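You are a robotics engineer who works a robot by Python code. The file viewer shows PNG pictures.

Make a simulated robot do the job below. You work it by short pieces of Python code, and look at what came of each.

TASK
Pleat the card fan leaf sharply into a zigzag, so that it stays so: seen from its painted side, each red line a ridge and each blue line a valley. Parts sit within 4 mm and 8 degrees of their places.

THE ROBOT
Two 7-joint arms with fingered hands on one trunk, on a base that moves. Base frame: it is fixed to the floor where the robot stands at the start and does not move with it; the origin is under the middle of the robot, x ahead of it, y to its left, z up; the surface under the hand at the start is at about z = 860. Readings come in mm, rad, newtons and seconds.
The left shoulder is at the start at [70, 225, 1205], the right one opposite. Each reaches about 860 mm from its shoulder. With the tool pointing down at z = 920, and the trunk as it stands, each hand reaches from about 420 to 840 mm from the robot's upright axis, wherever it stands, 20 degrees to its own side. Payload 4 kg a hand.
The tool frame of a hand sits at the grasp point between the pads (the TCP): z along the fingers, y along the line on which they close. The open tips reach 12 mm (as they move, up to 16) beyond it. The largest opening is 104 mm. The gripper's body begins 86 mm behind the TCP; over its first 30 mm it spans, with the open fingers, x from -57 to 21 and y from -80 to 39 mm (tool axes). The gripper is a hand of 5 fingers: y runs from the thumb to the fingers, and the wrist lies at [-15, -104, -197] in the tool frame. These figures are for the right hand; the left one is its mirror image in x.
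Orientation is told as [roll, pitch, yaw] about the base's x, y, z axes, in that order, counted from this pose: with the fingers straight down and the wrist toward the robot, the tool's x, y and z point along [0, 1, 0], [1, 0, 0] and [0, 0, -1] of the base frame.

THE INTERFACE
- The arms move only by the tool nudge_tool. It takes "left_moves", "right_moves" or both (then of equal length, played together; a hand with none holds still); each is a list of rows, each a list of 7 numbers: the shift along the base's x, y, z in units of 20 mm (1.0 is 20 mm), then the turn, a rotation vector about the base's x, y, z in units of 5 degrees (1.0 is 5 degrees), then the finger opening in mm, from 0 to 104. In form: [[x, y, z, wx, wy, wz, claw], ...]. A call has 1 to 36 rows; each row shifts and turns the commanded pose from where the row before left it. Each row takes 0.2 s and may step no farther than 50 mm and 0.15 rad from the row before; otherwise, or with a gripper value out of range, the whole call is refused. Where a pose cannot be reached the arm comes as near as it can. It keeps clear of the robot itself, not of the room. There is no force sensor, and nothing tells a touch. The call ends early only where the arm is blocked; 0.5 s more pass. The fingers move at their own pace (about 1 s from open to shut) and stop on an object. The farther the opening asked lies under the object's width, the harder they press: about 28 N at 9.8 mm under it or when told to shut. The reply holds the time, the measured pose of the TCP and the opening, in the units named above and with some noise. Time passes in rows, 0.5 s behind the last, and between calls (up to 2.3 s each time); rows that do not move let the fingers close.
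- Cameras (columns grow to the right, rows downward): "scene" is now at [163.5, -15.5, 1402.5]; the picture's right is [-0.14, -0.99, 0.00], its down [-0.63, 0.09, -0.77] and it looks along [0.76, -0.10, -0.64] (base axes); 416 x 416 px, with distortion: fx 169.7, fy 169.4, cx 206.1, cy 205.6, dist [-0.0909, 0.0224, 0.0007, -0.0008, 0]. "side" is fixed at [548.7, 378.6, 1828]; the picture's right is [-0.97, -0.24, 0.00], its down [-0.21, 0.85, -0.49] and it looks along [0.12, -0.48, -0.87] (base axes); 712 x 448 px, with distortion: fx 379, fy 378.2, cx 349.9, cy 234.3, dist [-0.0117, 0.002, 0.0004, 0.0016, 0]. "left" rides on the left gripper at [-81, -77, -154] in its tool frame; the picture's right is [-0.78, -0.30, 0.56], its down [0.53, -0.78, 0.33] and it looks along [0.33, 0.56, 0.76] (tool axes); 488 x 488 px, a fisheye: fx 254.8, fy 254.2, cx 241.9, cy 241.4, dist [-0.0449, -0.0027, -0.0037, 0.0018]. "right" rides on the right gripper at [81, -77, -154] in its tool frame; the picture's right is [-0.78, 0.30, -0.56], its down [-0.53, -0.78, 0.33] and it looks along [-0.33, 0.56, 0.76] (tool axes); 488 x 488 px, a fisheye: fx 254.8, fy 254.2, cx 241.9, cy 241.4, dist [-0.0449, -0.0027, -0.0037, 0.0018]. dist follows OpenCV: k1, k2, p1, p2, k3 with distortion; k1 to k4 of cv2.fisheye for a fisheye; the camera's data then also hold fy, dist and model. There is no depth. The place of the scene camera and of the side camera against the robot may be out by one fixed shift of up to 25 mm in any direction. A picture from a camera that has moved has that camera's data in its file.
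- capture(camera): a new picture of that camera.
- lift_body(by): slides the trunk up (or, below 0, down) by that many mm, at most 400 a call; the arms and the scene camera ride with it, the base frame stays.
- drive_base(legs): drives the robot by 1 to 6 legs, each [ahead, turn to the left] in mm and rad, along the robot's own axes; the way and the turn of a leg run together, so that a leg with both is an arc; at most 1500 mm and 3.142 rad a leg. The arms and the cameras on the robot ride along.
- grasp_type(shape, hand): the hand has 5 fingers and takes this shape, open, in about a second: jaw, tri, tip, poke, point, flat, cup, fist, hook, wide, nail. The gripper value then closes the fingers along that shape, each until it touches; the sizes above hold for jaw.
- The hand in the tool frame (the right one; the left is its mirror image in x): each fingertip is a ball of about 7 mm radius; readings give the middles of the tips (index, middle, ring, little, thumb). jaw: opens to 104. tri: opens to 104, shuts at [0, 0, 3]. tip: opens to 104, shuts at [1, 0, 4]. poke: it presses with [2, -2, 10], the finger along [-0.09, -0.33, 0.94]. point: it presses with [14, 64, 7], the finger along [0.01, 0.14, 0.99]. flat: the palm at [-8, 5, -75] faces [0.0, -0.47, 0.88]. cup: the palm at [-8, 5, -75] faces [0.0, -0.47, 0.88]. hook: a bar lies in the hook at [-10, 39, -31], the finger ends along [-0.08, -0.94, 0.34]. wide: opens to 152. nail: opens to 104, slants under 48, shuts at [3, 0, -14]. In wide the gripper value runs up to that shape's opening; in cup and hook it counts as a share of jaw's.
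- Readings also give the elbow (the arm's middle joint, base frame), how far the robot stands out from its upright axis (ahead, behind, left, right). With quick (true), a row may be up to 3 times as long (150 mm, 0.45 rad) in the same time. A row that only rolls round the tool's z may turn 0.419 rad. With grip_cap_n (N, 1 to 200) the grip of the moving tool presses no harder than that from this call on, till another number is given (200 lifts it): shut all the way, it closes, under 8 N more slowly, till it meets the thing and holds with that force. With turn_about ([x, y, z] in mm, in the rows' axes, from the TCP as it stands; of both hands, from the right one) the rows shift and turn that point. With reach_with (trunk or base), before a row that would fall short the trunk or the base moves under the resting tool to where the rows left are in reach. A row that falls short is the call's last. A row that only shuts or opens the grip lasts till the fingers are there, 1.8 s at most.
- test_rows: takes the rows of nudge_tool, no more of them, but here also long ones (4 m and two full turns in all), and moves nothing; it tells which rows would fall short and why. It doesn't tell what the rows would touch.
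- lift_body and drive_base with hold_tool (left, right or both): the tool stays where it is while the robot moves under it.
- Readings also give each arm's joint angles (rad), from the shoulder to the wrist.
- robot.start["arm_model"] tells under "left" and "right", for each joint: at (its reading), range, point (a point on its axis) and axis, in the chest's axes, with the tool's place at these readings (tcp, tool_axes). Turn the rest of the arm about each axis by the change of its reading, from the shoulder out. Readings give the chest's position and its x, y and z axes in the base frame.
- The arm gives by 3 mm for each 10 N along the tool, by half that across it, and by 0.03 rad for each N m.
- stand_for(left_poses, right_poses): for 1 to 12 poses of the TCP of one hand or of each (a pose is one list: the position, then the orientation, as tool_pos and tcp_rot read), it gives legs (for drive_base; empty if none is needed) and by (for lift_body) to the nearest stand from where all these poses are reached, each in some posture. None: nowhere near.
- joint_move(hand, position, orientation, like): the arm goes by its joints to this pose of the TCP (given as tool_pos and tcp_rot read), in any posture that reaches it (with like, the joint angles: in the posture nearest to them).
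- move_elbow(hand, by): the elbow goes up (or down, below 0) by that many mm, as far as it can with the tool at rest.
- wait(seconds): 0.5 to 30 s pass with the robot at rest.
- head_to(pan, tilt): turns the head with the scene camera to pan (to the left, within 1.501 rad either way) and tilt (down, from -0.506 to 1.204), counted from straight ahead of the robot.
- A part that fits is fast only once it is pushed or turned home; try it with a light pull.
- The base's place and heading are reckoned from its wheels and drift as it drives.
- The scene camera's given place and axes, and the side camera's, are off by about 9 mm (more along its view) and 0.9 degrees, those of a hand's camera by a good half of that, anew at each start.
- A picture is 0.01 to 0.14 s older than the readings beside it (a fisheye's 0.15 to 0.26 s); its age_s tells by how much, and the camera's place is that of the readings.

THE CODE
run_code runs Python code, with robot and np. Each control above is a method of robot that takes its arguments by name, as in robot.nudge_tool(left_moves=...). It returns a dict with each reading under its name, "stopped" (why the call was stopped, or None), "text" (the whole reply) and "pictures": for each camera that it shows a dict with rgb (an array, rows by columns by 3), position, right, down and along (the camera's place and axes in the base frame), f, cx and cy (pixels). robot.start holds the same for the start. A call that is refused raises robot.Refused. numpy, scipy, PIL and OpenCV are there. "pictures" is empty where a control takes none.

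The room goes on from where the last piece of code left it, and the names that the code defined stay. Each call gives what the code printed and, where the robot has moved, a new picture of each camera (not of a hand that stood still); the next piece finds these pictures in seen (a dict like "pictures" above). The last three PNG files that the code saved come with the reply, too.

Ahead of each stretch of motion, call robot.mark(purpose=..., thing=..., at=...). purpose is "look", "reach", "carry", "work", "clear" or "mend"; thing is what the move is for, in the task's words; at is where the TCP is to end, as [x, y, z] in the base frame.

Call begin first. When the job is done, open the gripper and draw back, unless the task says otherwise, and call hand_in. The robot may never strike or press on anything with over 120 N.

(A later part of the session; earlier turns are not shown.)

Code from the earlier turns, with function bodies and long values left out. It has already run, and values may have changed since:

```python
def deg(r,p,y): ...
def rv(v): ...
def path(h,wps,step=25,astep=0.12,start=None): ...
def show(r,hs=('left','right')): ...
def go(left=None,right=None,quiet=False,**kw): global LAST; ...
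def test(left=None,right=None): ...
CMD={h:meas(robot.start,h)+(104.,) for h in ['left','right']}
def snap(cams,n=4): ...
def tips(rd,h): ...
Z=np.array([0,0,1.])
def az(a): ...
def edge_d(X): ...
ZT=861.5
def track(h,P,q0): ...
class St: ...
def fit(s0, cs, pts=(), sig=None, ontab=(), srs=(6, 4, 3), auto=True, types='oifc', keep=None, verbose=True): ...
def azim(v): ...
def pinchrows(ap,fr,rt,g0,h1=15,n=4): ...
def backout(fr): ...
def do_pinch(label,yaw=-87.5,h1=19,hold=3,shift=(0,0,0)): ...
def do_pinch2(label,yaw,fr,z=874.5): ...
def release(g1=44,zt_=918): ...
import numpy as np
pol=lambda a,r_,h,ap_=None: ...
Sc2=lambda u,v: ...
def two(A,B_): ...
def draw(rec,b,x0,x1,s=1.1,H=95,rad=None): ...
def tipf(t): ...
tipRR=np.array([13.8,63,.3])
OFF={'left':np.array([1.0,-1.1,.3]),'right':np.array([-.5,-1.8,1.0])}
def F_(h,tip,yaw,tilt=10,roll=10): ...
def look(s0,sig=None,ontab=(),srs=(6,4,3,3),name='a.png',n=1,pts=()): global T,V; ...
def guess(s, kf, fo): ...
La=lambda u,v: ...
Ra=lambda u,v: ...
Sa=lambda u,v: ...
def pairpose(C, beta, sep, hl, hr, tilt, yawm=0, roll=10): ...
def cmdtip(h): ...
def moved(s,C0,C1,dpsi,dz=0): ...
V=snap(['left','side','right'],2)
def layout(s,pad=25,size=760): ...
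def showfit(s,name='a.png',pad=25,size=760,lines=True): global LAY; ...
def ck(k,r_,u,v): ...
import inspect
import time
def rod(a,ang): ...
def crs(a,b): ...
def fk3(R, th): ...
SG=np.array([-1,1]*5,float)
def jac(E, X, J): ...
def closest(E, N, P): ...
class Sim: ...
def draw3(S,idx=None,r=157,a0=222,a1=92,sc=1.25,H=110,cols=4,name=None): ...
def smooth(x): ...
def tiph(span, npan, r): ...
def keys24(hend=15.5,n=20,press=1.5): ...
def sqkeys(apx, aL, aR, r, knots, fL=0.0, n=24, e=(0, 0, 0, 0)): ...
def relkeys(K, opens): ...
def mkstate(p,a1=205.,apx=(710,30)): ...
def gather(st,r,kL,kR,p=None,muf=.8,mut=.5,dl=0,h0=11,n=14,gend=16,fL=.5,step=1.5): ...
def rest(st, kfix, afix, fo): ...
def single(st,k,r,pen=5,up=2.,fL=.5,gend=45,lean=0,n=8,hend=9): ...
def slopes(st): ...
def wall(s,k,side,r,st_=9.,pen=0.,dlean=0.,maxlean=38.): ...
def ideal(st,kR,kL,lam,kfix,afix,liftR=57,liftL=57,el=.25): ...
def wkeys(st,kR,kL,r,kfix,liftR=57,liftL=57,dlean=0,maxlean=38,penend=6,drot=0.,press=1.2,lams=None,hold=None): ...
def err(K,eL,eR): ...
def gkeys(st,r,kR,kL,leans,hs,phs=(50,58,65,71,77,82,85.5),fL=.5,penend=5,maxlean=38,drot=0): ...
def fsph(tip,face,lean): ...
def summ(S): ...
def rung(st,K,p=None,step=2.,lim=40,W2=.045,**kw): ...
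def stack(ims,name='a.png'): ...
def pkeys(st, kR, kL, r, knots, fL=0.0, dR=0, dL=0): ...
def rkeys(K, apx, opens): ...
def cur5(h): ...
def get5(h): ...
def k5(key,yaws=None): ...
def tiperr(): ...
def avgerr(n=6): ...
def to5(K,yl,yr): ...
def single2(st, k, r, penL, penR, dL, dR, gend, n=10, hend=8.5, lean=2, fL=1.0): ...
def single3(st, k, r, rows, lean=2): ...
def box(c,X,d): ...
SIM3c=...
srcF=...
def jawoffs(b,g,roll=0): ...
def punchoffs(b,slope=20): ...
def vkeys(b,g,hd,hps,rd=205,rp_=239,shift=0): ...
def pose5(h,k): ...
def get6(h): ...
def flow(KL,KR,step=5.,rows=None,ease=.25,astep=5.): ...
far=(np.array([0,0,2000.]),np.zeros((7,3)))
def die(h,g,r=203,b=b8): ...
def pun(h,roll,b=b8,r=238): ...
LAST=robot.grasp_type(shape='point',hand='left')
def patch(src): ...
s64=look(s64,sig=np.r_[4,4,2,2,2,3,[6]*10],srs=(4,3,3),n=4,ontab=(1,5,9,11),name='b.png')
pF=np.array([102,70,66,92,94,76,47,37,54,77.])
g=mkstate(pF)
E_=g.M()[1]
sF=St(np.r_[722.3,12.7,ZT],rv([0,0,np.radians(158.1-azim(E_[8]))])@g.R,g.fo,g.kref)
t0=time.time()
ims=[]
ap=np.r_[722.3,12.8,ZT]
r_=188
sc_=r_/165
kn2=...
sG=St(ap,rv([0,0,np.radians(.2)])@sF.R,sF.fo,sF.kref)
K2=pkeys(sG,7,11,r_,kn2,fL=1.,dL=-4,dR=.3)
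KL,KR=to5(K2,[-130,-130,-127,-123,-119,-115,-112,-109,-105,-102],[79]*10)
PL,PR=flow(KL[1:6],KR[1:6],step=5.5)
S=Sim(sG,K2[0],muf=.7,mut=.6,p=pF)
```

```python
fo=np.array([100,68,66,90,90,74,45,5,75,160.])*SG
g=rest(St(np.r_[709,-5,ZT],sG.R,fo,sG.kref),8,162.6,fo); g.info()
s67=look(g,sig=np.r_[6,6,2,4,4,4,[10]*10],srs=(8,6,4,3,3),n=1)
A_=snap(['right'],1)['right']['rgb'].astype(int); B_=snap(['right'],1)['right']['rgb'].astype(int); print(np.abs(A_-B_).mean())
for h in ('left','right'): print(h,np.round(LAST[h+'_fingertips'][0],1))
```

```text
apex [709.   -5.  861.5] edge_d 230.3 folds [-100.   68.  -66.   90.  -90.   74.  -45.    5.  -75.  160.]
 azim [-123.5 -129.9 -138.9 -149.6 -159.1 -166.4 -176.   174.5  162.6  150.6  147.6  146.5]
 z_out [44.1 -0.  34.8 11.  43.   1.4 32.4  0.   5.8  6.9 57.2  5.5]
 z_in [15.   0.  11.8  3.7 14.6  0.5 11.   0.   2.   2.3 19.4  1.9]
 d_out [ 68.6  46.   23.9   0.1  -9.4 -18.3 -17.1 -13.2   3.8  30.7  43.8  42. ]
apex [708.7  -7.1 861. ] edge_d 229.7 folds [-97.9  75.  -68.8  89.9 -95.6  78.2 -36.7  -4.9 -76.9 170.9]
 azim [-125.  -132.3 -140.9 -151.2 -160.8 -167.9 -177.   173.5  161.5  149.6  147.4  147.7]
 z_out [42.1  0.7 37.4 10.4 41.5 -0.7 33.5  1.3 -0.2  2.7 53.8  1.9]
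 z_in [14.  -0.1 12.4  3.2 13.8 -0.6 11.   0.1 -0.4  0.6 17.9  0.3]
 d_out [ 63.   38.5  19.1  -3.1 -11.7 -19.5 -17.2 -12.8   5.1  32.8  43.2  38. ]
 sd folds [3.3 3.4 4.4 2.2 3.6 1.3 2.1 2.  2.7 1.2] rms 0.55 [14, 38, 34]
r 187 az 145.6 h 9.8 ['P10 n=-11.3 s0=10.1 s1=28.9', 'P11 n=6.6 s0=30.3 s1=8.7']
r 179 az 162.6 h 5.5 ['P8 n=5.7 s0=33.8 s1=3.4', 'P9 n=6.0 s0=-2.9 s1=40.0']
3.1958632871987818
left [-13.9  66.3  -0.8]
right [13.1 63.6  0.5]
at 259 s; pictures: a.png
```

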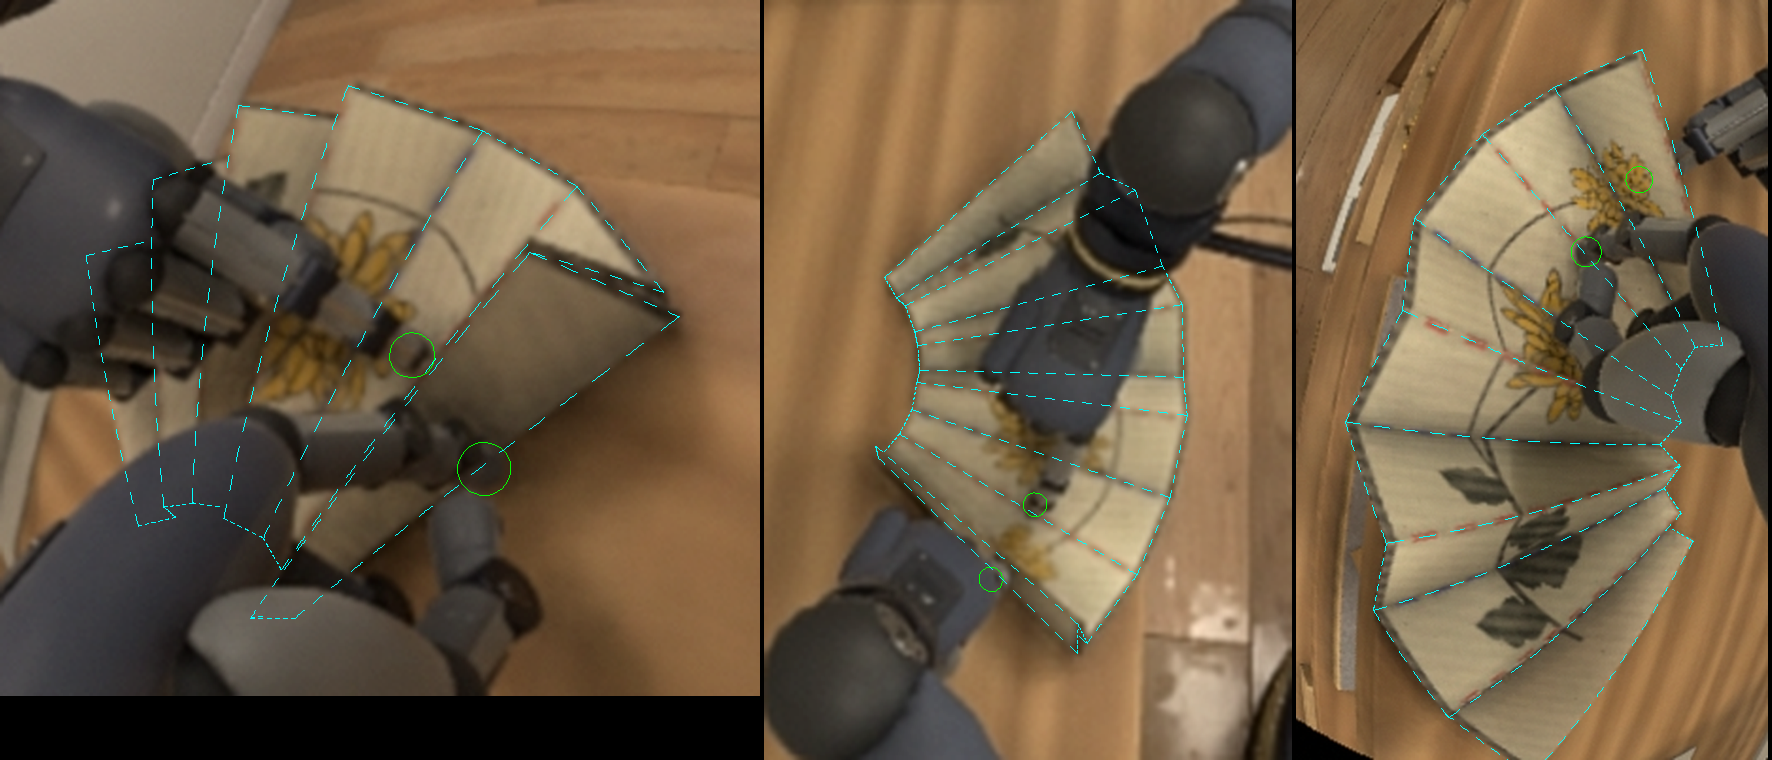

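```python
ap=np.r_[708.7,-6.8,ZT]
KL=[np.r_[pol(140,190,10),-119,10],np.r_[pol(133,200,12),-123,10],np.r_[pol(130.5,215,15),-126,10],np.r_[pol(130,218,15),-126,10]]
r0=get6('right'); KR=[r0,r0+np.r_[0,0,3,0,0,0],np.r_[pol(168,198,25),81,10],np.r_[pol(173,218,23),83,10]]
PL,PR=flow(KL,KR,rows=[2,2.5,2.5,2.5]); print(len(PL),test(PL,PR)[:25])
robot.mark(purpose='mend',thing='card fan leaf, ease off and set the slipped right tip back over its valley',at=[float(x) for x in PR[-1][0]])
go(PL,PR); tiperr()
fo=np.array([100,72,68,90,95,76,45,22,55,100.])*SG
g=rest(St(ap,sG.R,fo,sG.kref),8,161.6,fo); s68=look(g,sig=np.r_[6,6,2,4,4,4,[8]*6,[14]*4],srs=(8,6,4,3,3),n=3)
```

```text
11 every row is in reach
lef
left pos [616.9 203.2 890.2] rpy [   9.9   10.  -126. ] grip 95.9 err [-0.1  0.  -0.5] [0.1 0.1 0. ] q [ 1.52  0.58 -1.44  1.05  1.98 -1.57 -1.79]
right pos [500.1 -44.1 898.9] rpy [-9.9  9.8 82.8] grip 95.9 err [ 1.6 -2.2  3.3] [ 0.2  0.1 -0.2] q [ 1.2   0.52 -1.05  1.85  1.31 -1.47 -0.32]
tip err {'left': [1.1, 2.1, 1.1], 'right': [2.8, -1.7, 1.4]} dist 162.6
apex [707.1  -7.8 861.1] edge_d 228.1 folds [-100.3   71.9  -65.3   87.9  -96.7   77.9  -38.6    6.2  -49.7  101.5]
 azim [-124.3 -131.  -139.7 -150.2 -160.  -167.2 -176.   174.2  162.2  150.2  141.8  135.2]
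 z_out [40.4 -3.  33.1  7.6 37.9 -4.  31.7  1.4  3.9  0.5 37.9 -5.7]
 z_in [13.5 -1.2 11.   2.4 12.6 -1.6 10.6  0.2  1.1 -0.1 12.6 -2.2]
 d_out [ 63.3  40.6  19.6  -3.3 -13.3 -20.9 -19.4 -15.1   2.2  29.4  55.8  75.6]
 sd folds [2.4 2.3 2.6 1.1 1.9 1.1 1.8 2.6 3.5 2.1] rms 0.7 [18, 56, 48]
r 219 az 128.9 h 16.1 []
r 215 az 173.0 h 24.4 []
at 262 s; pictures: scene, right, left, side, a.png
```

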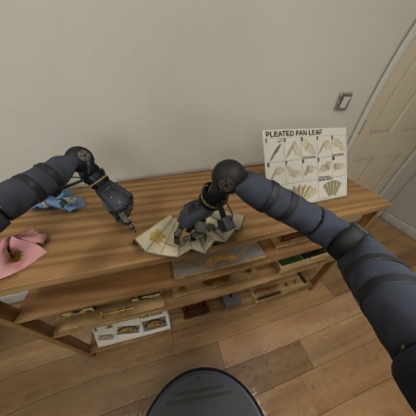

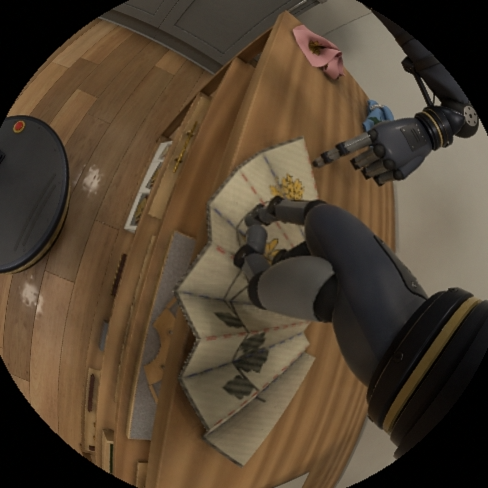

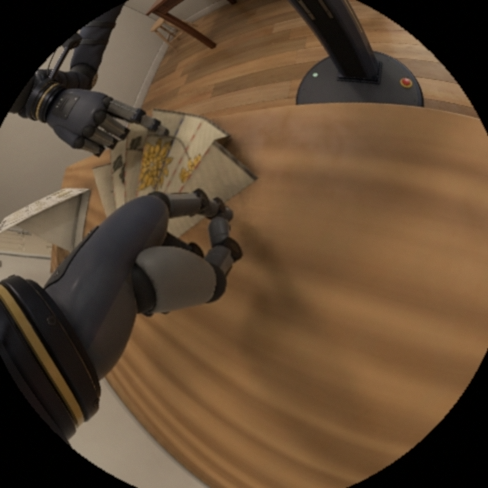

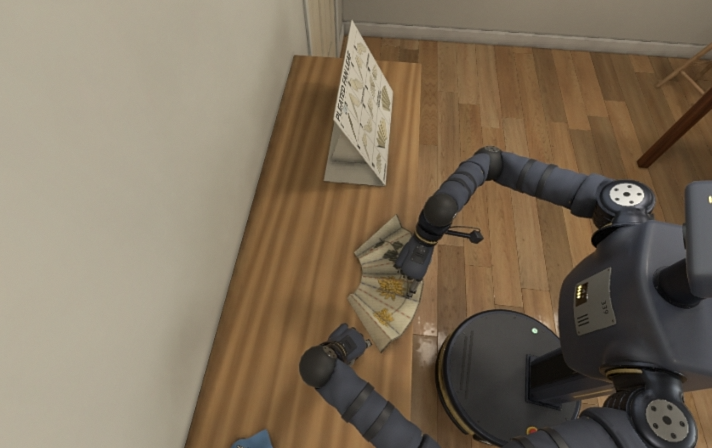

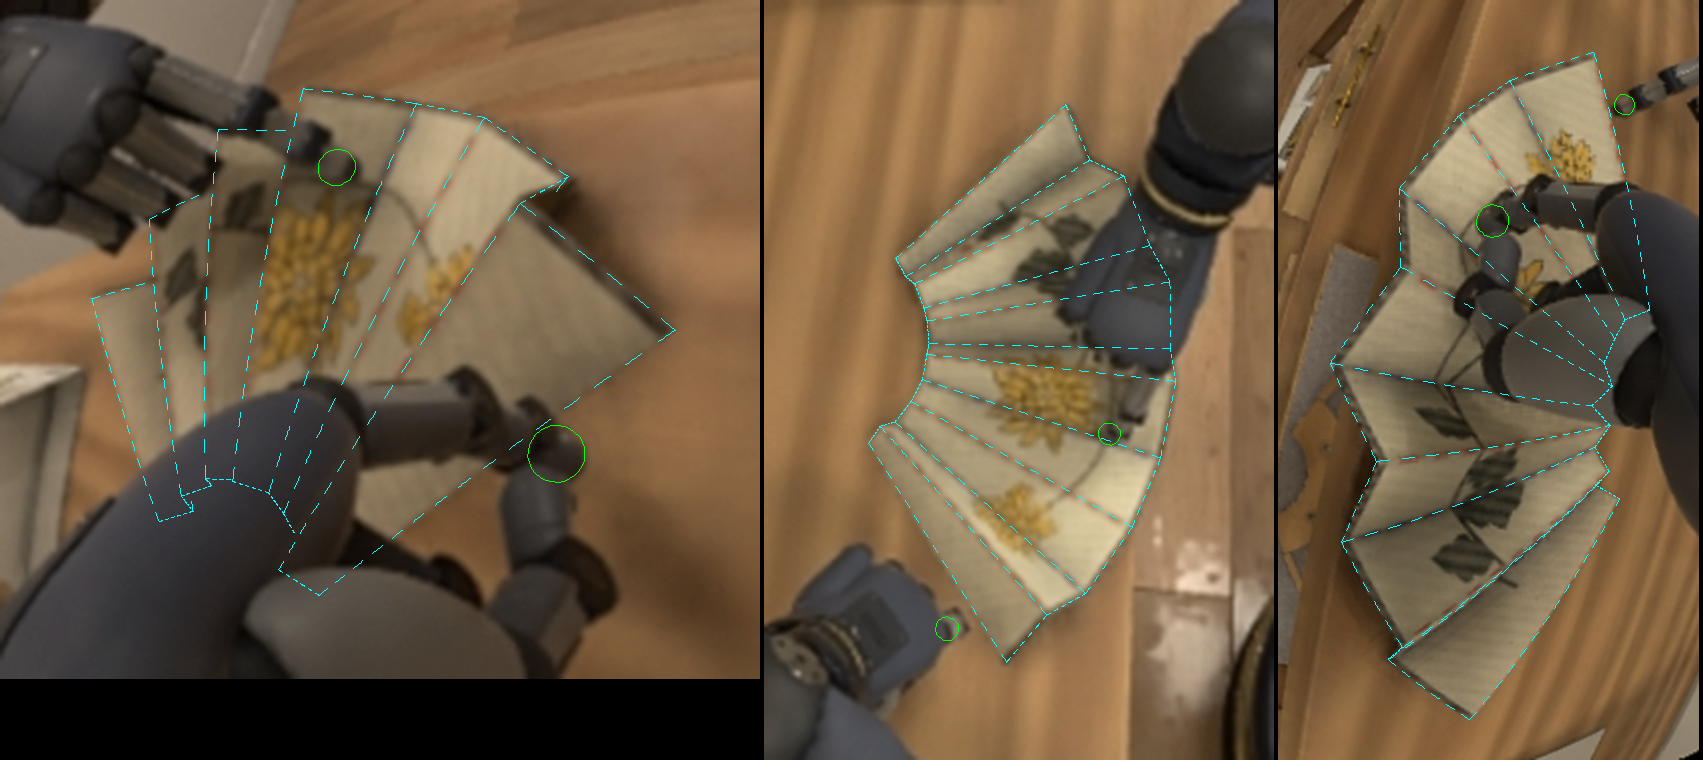

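```python
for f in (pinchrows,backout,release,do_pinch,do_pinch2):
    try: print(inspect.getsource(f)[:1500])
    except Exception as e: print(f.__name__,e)
for k_ in sorted([k for k in globals() if k[0]=='s' and k[1:].isdigit()],key=lambda x:int(x[1:])):
    v_=globals()[k_]
    if hasattr(v_,'fo'): print(k_,np.round(v_.fo).astype(int).tolist())
```

```text
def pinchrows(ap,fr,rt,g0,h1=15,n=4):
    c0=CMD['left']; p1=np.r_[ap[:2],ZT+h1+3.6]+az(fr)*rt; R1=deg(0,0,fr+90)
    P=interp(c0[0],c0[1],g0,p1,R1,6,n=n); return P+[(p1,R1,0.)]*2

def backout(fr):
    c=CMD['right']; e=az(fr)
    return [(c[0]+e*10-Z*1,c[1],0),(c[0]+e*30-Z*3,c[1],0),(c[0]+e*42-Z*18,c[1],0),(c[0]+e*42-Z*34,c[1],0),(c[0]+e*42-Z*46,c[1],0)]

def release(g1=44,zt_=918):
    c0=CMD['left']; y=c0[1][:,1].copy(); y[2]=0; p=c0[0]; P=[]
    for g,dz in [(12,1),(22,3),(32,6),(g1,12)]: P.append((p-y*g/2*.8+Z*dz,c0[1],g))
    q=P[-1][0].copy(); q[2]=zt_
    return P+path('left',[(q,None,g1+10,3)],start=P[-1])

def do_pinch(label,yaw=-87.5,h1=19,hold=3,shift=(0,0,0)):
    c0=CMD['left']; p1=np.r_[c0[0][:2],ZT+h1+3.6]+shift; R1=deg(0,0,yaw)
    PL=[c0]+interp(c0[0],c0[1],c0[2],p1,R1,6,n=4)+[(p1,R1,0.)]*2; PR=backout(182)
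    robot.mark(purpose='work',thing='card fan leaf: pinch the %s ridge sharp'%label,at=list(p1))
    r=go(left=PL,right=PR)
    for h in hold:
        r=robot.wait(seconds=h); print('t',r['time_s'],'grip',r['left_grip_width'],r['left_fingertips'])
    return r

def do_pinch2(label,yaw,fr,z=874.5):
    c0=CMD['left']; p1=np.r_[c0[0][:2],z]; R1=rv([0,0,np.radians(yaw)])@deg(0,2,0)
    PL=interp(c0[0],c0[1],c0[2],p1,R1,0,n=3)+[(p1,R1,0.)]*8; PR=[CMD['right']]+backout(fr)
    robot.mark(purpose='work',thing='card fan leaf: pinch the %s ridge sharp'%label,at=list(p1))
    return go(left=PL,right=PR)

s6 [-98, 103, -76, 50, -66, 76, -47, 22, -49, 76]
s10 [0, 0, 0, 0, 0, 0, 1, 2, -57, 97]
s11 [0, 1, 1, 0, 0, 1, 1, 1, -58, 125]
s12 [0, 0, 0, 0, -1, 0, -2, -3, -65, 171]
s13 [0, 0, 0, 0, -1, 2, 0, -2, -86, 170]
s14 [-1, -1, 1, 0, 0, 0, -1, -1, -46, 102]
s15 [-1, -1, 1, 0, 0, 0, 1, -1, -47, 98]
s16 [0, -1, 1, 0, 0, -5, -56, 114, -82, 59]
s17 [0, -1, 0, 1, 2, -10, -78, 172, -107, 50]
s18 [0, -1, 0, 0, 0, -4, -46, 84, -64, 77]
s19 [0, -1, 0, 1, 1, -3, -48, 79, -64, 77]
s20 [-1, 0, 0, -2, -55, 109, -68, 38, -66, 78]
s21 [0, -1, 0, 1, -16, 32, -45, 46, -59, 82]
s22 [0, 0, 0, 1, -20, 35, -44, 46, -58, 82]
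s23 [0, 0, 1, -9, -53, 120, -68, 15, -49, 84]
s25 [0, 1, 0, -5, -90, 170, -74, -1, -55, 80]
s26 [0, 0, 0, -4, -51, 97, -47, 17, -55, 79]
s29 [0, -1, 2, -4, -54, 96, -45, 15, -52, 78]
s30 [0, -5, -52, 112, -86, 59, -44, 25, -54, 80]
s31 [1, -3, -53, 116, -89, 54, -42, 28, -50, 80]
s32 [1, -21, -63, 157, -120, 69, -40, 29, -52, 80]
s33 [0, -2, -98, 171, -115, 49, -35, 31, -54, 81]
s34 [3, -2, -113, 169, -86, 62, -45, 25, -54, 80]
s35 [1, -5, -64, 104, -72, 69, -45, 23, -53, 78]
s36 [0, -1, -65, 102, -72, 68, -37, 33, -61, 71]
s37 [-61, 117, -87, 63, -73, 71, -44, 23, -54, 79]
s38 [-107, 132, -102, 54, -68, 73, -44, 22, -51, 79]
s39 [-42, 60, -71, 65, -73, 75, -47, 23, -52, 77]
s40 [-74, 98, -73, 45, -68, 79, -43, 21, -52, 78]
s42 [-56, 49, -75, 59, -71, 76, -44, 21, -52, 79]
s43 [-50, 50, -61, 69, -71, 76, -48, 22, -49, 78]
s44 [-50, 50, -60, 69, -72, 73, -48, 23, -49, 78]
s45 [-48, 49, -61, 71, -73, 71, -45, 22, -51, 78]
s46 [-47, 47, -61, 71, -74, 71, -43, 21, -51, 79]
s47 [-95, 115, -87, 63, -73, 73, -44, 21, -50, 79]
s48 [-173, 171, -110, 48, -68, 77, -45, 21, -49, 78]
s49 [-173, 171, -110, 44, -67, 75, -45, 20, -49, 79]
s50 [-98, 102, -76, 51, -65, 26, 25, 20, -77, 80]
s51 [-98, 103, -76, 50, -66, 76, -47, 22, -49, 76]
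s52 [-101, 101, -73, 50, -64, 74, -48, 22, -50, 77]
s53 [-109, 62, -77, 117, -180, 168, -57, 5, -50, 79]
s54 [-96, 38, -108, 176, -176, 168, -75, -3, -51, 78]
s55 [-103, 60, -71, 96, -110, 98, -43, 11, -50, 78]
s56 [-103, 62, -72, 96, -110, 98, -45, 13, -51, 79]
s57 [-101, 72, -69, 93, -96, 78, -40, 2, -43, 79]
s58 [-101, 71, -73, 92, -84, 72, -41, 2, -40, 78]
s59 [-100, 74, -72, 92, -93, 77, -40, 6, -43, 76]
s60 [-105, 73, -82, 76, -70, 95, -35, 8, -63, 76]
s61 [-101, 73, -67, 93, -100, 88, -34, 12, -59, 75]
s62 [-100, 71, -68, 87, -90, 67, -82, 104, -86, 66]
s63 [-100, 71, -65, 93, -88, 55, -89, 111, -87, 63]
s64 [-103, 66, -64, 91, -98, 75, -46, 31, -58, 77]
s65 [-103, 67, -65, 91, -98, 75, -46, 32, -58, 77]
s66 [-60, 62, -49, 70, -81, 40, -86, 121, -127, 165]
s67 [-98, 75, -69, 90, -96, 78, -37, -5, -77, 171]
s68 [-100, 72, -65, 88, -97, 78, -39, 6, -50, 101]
at 262 s; pictures: none, as the robot has not moved
```

```python
s68=look(s68,sig=np.r_[4,4,2,2,2,3,[6]*10],srs=(4,3,3),n=3,ontab=(1,5,9,11),name='b.png')
ap=np.r_[s68.ap[:2],ZT]; b8=azim(s68.M()[1][8]); print(b8)
KR=[np.r_[pol(173.5,243,27),80,7,30],np.r_[pol(173.5,260,12),76,2,60],np.r_[pol(173.3,259,-5),73,0,73],np.r_[pol(173.2,247.5,-6.5),73,0,76],np.r_[pol(172.8,245.5,4),73,0,77],np.r_[pol(170.5,239.5,10.5),73,0,77],np.r_[pol(b8+.5,237,11),72,0,77]]
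_,PR=flow([get6('left')]*7,KR,rows=[3.2,4.6,2.4,1.8,1.6,1.6,3.2])
RL=rv([0,0,np.radians(b8-270)])@deg(0,0,0); p2=pol(b8-9,206,64)
PL=path('left',[(CMD['left'][0]+Z*32,None,0,3),(p2,RL,0,8)]); print(len(PR),test(PL,PR)[:200])
print(np.round(track('right',PR,LAST['right_joint angles'])[:,3],2))
print([ (round(edge_d(p+R@tipRR+OFF['right']),1),round((p+R@tipRR+OFF['right'])[2]-ZT,1)) for p,R,g in PR])
```

```text
apex [706.9  -7.5 861.7] edge_d 227.9 folds [-99.6  73.6 -68.   87.8 -94.8  78.2 -40.4   8.9 -54.5  97. ]
 azim [-124.3 -131.2 -139.9 -150.2 -159.9 -167.3 -176.2  174.1  162.2  150.2  142.2  134.4]
 z_out [42.6 -0.3 35.9  9.4 40.4 -0.9 34.1  2.8  5.6  0.2 39.1 -0.6]
 z_in [14.6  0.  12.4  3.3 13.9 -0.2 11.7  1.1  2.   0.2 13.4 -0.1]
 d_out [ 63.2  39.7  19.2  -3.5 -13.1 -21.1 -19.3 -15.2   2.2  29.2  54.5  78.2]
 sd folds [2.3 1.9 2.2 1.1 1.5 1.1 1.5 1.6 1.4 1.8] rms 0.76 [19, 55, 51]
r 219 az 128.9 h 16.1 []
r 215 az 173.1 h 24.4 []
162.15046236766045
21 every row is in reach
left fingertips at the last pose, as now bent (base frame): [[490.0, 30.0, 925.0], [534.0, 89.0, 983.0], [550.0, 87.0, 988.0], [561.0, 83.0, 992.0], [496.0, 61.0, 952.0]]
right f
[1.91 2.03 2.13 2.22 2.31 2.38 2.44 2.47 2.48 2.47 2.44 2.42 2.39 2.38 2.39 2.39 2.38 2.36 2.33 2.3  2.29]
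[(np.float64(13.7), np.float64(24.4)), (np.float64(5.0), np.float64(26.0)), (np.float64(-2.4), np.float64(26.8)), (np.float64(-8.1), np.float64(27.0)), (np.float64(-12.8), np.float64(26.0)), (np.float64(-17.2), np.float64(23.6)), (np.float64(-20.9), np.float64(20.2)), (np.float64(-23.4), np.float64(16.2)), (np.float64(-24.3), np.float64(11.9)), (np.float64(-24.1), np.float64(4.9)), (np.float64(-23.5), np.float64(-2.8)), (np.float64(-21.8), np.float64(-5.5)), (np.float64(-14.6), np.float64(-6.4)), (np.float64(-11.2), np.float64(-5.2)), (np.float64(-10.0), np.float64(2.2)), (np.float64(-6.7), np.float64(7.4)), (np.float64(-1.3), np.float64(10.5)), (np.float64(3.0), np.float64(10.7)), (np.float64(7.1), np.float64(10.9)), (np.float64(11.0), np.float64(11.0)), (np.float64(13.0), np.float64(11.0))]
at 262 s; pictures: scene, side, b.png
```

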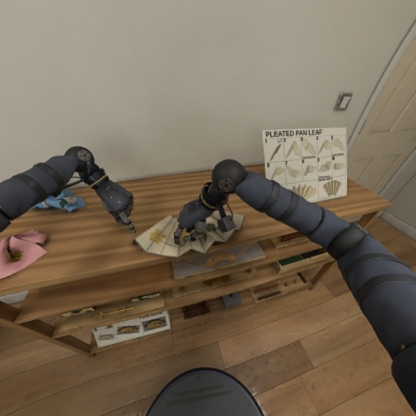

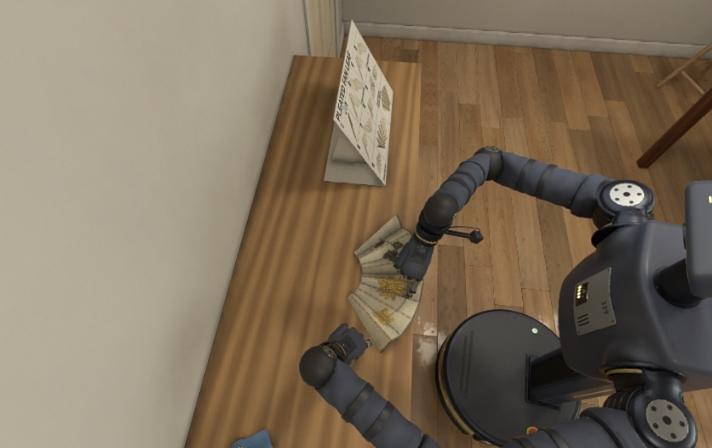

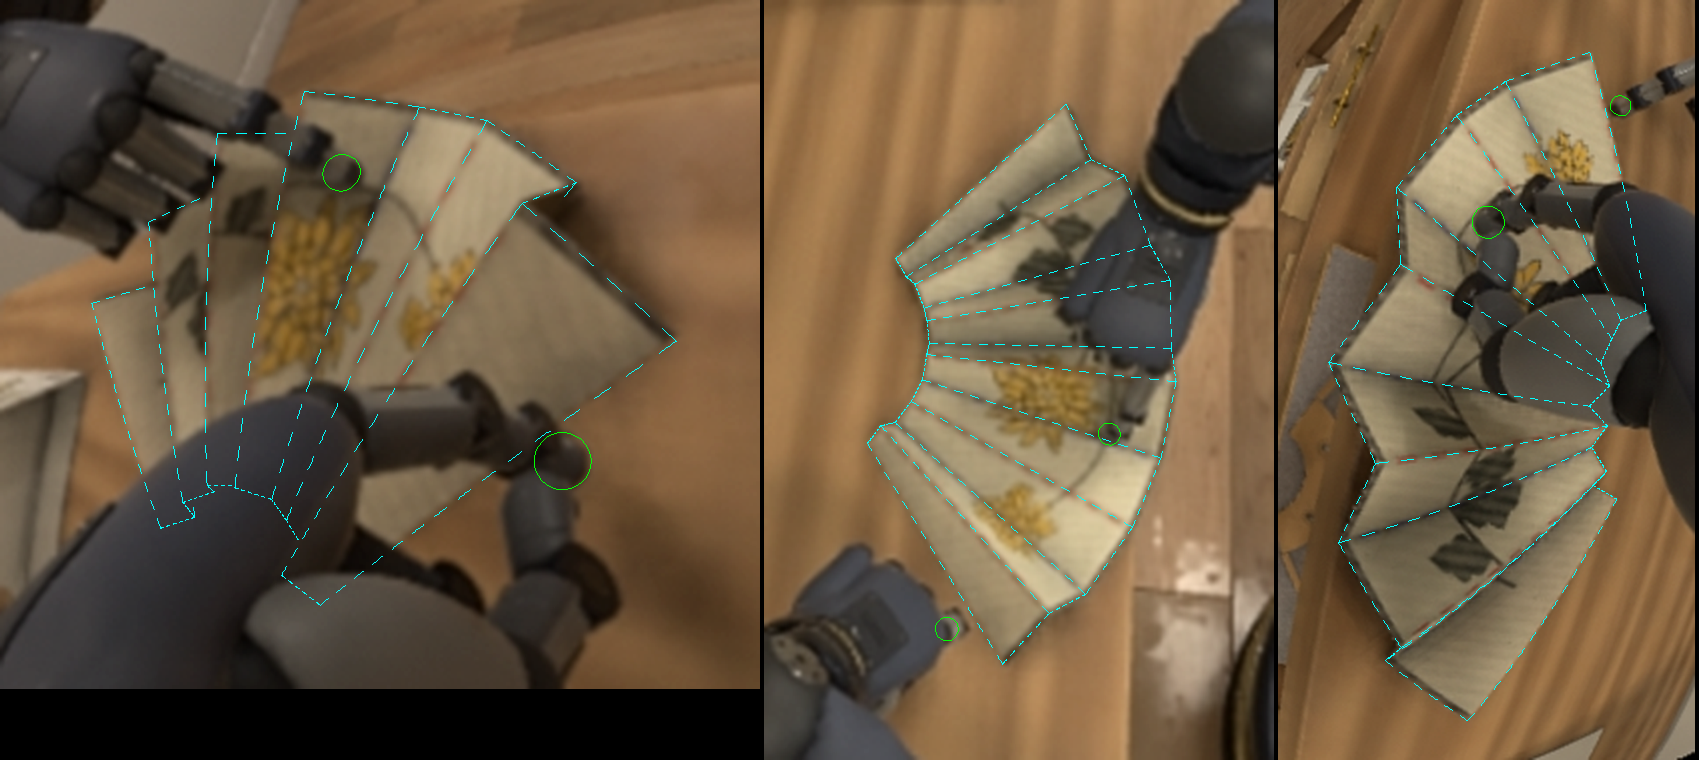

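```python
KR=[np.r_[pol(173.5,243,27),80,7,30],np.r_[pol(173.5,261,12),76,2,58],np.r_[pol(173.3,260,-6),73,0,70],np.r_[pol(173.2,248,-7.5),73,0,76],np.r_[pol(172.8,246,3.5),73,0,77],np.r_[pol(170.5,239.5,10),73,0,77],np.r_[pol(b8+.5,237,10.5),72,0,77]]
_,PR=flow([get6('left')]*7,KR,rows=[3.2,4.4,2.6,1.8,1.6,1.6,3.2])
PL=path('left',[(CMD['left'][0]+Z*32,None,0,4),(p2,RL,0,14)]); t=test(PL,PR); print(t[:25]); assert t.startswith('every')
robot.mark(purpose='mend',thing='card fan leaf, right finger under the flattened fourth red line, left hand above it',at=[float(x) for x in PR[-1][0]])
go(PL,PR,quiet=True)
LAST=robot.grasp_type(shape='jaw',hand='left'); CMD['left']=(CMD['left'][0],CMD['left'][1],104.); show(LAST); print(np.round(tips(LAST,'right')[0]-cmdtip('right'),1))
pH=np.array([100,74,62,92,94,79,42,10,52,99.]); K=[(far,(pol(b8+.5,237,10.5),punchoffs(b8,13)))]
S=SimF(s68,K[0],muf=.6,mut=.7,p=pH); S.T[1,2]=-12; S.run(K,1.); s69=look(S.st(),sig=np.r_[8,8,2,2,2,5,[8]*10],srs=(10,8,6,4,3))
```

```text
every row is in reach
lef
left pos [522.5  84.6 924.2] rpy [  -0.1   -0.1 -107.7] grip 92.6 err [-0.6 -1.  -1.3] [-0.   0.1  0.2] q [ 1.53  0.61 -1.44  1.47  2.08 -1.35 -1.05]
right pos [463.6   1.4 886.3] rpy [-76.9   0.2  71.9] grip 95.9 err [-0.5 -2.1  3.3] [-0.2  0.1 -0.1] q [ 0.88  0.42 -1.57  2.3  -0.47 -1.5  -0.08]
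[-0.3 -1.7  1.4]
apex [717.9 -14.2 863.5] edge_d 237.9 folds [-102.7   72.9  -65.1   87.5  -96.6   78.8  -37.8   15.8  -63.7  101. ]
 azim [-131.  -138.1 -146.1 -157.  -166.4 -174.2  177.4  167.4  155.4  143.7  135.9  128.5]
 z_out [39.9 -2.3 36.8 14.4 46.9  7.1 44.7 15.7 18.5  6.3 46.1  5. ]
 z_in [14.9  0.5 13.8  6.2 17.2  3.7 16.5  6.6  7.6  3.4 17.   3. ]
 d_out [ 52.4  31.3  15.9  -2.9  -6.7 -12.   -4.6   3.6  26.8  57.7  85.3 109.4]
 sd folds [2.8 2.4 2.9 2.2 1.9 2.4 2.9 4.1 3.3 1.3] rms 0.89 [21, 52, 6]
r 232 az 168.5 h 60.4 []
r 249 az 162.3 h 11.9 ['P8 n=-5.0 s0=21.8 s1=30.3']
at 269 s; pictures: scene, right, left, side, a.png
```

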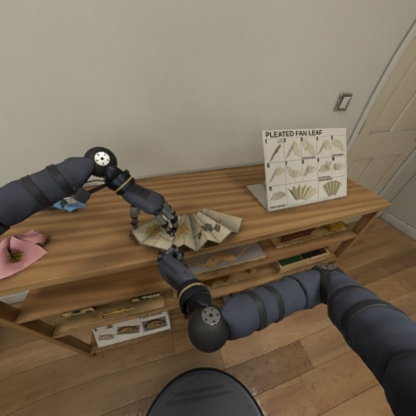

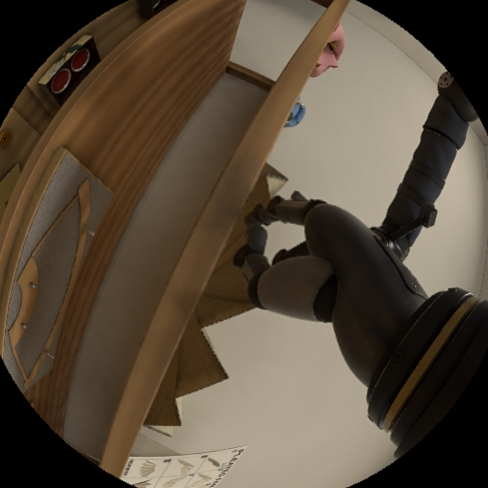

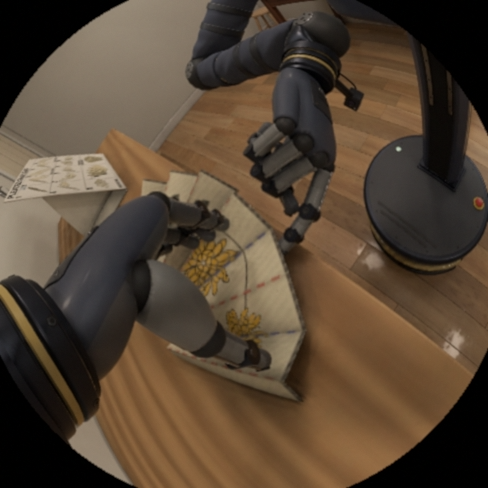

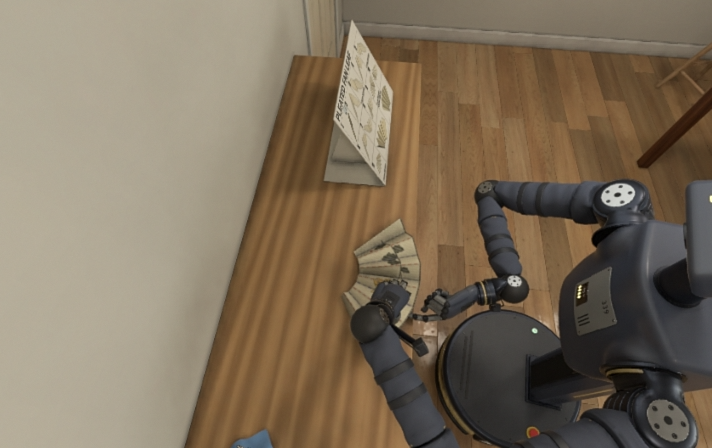

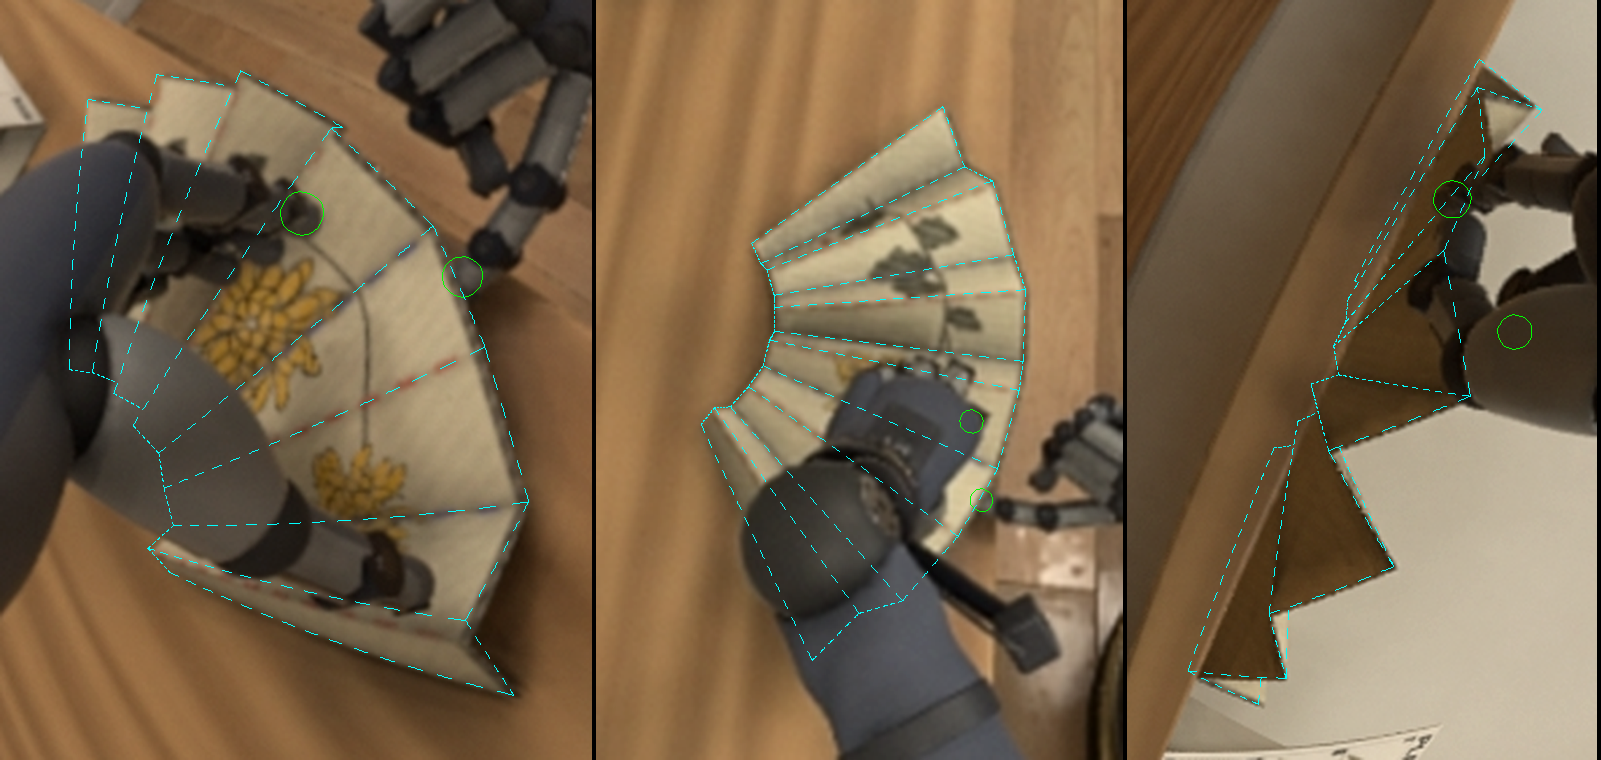

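```python
ap=np.r_[717.5,-13.8,ZT]; b8=155.6; b9=143.8
def jawpose(thumb,yaw,tilt,g):
    R=rv([0,0,np.radians(yaw)])@deg(0,tilt,0); return (np.array(thumb)-R@np.array([0,-7.5-g/2,3.])-OFF['left'],R,g)
hold=jawpose(pol(b9+.7,200,5),b8-270,-16,66)
PL=path('left',[(hold[0]+Z*16,hold[1],66,4),hold+(3,)]); n=len(PL)
KR=[np.r_[pol(161.5,241,10.5),71,0,77],np.r_[pol(b8+.2,237,10.5),68,0,77]]
_,PR=flow([get6('left')]*2,KR,step=6); t=test(PL+[PL[-1]]*len(PR),[CMD['right']]*n+PR); assert t.startswith('every'),t
robot.mark(purpose='mend',thing='card fan leaf, hold it with the thumb and slide the right finger under the fourth red line',at=[float(x) for x in PR[-1][0]])
go(PL+[PL[-1]]*len(PR),[CMD['right']]*n+PR); print(np.round(tips(LAST,'left')-Z*ZT,1).tolist())
g=s69.add(np.r_[0,0,-1.5,0,0,0,[0]*10]); fo=np.array([100,74,68,86,92,80,38,18,62,96.])*SG
E_=rest(St(ap,g.R,fo,g.kref),9,b9,fo); Rt=rv(az(b9)*np.radians(11)); g=St(ap,Rt@E_.R,fo+np.r_[0,0,0,0,0,0,0,0,-8,-6],6); g.info()
s70=look(g,sig=np.r_[6,6,2,6,6,4,[10]*10],srs=(10,8,6,4,3))
```

```text
left pos [539.1  65.8 882.6] rpy [   0.1  -15.8 -114.2] grip 68.4 err [-1.1 -2.9  1.5] [ 0.1 -0.2  0.2] q [ 1.35  0.53 -1.35  1.21  2.26 -1.41 -1.4 ]
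right pos [481.7  22.7 885.2] rpy [-77.2   0.1  68.1] grip 95.9 err [ 1.2 -2.3  2.2] [-0.2 -0.1  0.1] q [ 0.87  0.31 -1.54  2.17 -0.47 -1.55 -0.08]
[[518.0, 32.4, 28.7], [533.2, 24.9, 27.6], [548.0, 20.0, 31.8], [563.2, 16.0, 44.1], [554.8, 101.4, 7.4]]
apex [717.5 -13.8 861.5] edge_d 237.6 folds [-100.   74.  -68.   86.  -92.   80.  -38.   18.  -70.   90.]
 azim [-130.6 -138.4 -146.9 -157.8 -168.  -175.5  174.6  166.   154.   143.5  134.3  126.7]
 z_out [85.9 46.7 83.6 58.5 87.4 46.9 77.  40.5 31.6  6.2 39.9 -0.5]
 z_in [29.2 15.9 28.4 19.9 29.7 16.  26.2 13.8 10.8  2.1 13.6 -0.2]
 d_out [ 62.5  33.9  24.9   2.4   4.   -7.7   5.8   8.2  30.9  58.   90.  116. ]
apex [724.   -8.1 863. ] edge_d 244.8 folds [-96.2  63.  -65.   81.  -74.8  98.6 -44.7   4.9 -60.2  70. ]
 azim [-129.8 -138.4 -146.  -157.8 -165.8 -176.1  174.2  168.4  156.9  146.   136.2  126.3]
 z_out [45.6  9.1 49.5 37.4 76.3 48.2 80.  35.2 18.9 -2.3 28.5 -1.2]
 z_in [16.5  4.1 17.8 13.7 26.9 17.4 28.2 12.9  7.4  0.2 10.7  0.6]
 d_out [ 63.7  37.7  25.    5.3   7.8  -0.3  13.9  10.9  30.3  58.   89.6 124.6]
 sd folds [4.3 5.9 5.6 2.8 4.2 2.  2.9 5.1 4.3 1.6] rms 0.82 [21, 48, 2]
r 212 az 168.9 h 28.7 ['P7 n=-2.2 s0=44.3 s1=-0.3', 'P8 n=-1.8 s0=-1.3 s1=45.3']
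r 239 az 158.0 h 11.0 ['P8 n=-8.2 s0=48.0 s1=1.8', 'P9 n=-8.3 s0=-1.1 s1=50.8']
at 274 s; pictures: scene, right, left, side, a.png
```

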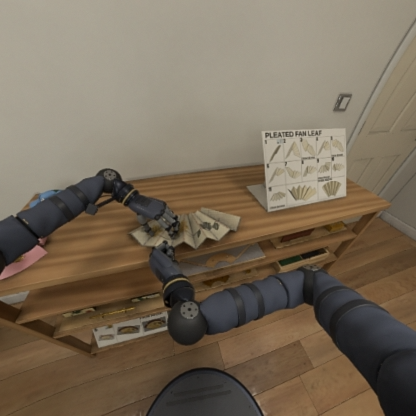

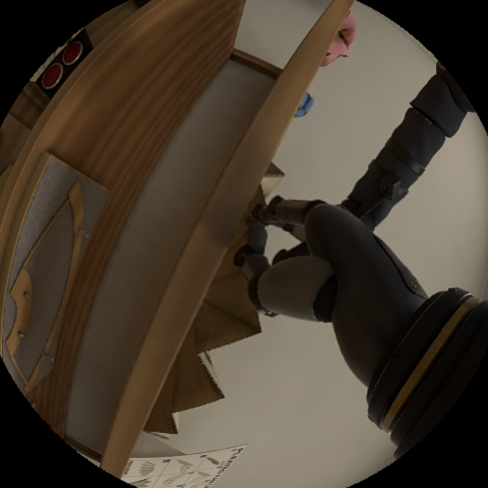

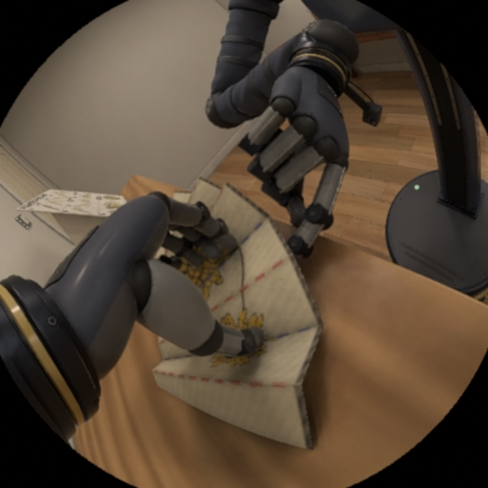

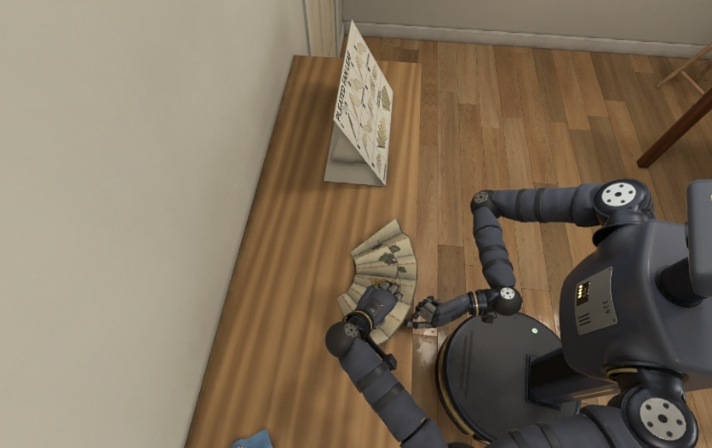

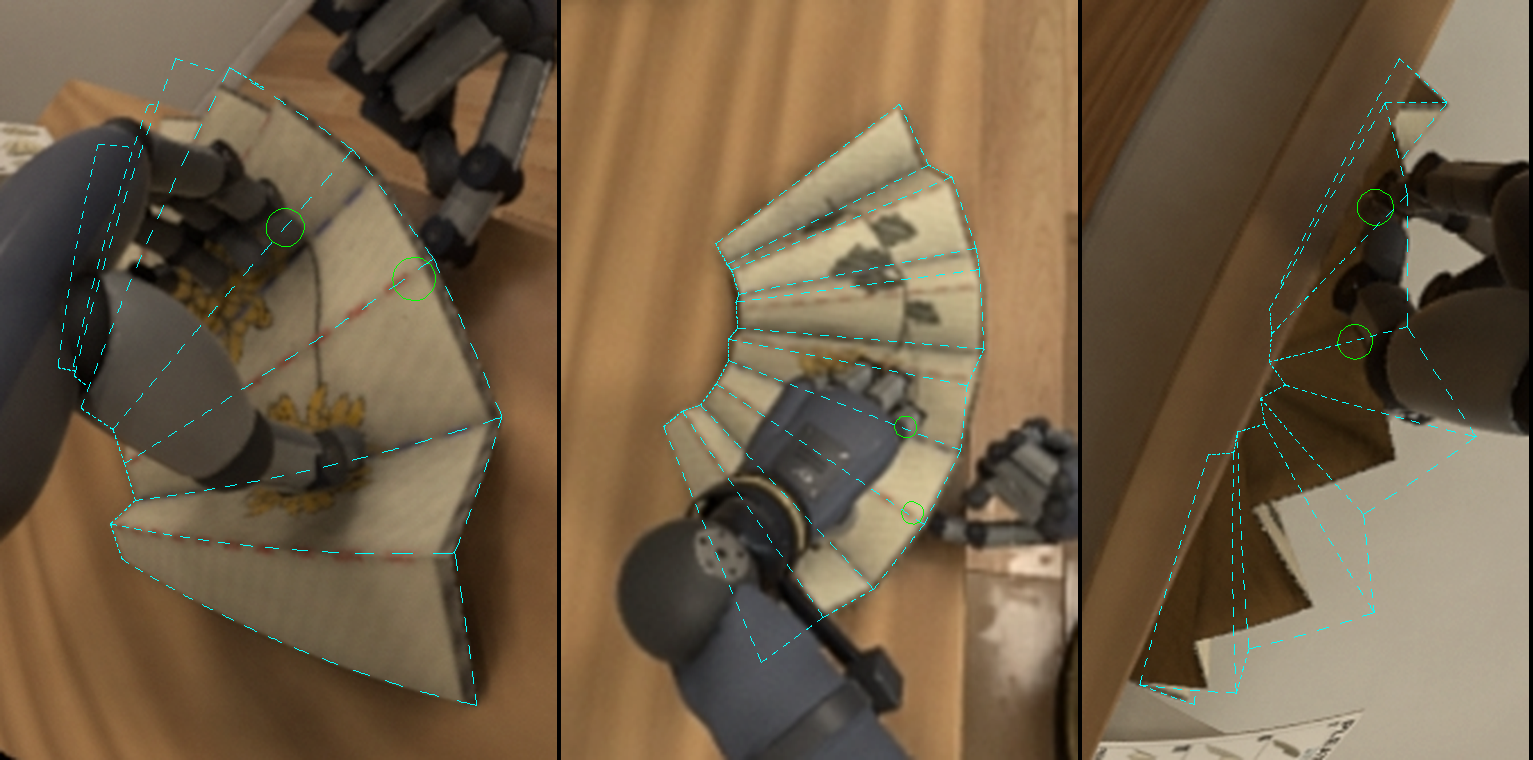

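```python
g=St(np.r_[722,-10,ZT],s69.reref(6).R,s69.fo,6); g=St(g.ap,rv([0,0,np.radians(1)])@g.R,np.array([100,73,66,88,94,82,38,17,62,72.])*SG,6)
s70=fit(g,[V['left'],V['side'],V['right']],sig=np.r_[5,5,1.5,3,3,3,[6]*10],srs=(8,6,4,3,3)); showfit(s70)
```

```text
apex [724.2  -8.3 862.8] edge_d 244.9 folds [-100.    72.9  -63.1   85.3  -98.3   84.5  -36.8   21.9  -58.6   69.9]
 azim [-129.3 -137.1 -144.8 -155.9 -165.3 -173.4  178.7  168.9  156.9  145.9  136.1  126.2]
 z_out [36.8 -2.9 37.3 16.5 48.9 10.3 49.9 19.2 18.8 -1.6 28.7 -1.4]
 z_in [13.4 -0.1 13.6  6.5 17.5  4.4 17.8  7.4  7.3  0.3 10.6  0.4]
 d_out [ 64.2  40.8  25.6   5.7   1.3  -4.9   2.6   8.6  30.4  58.4  90.3 125.1]
 sd folds [3.2 2.4 2.8 1.9 1.9 2.2 2.  3.2 3.2 1.4] rms 0.67 [26, 49, 6]
r 212 az 168.8 h 28.7 ['P7 n=10.1 s0=37.1 s1=7.0', 'P8 n=12.3 s0=0.4 s1=43.6']
r 239 az 157.9 h 11.0 ['P8 n=-7.2 s0=45.7 s1=4.2', 'P9 n=-8.3 s0=-1.2 s1=50.9']
at 274 s; pictures: a.png
```

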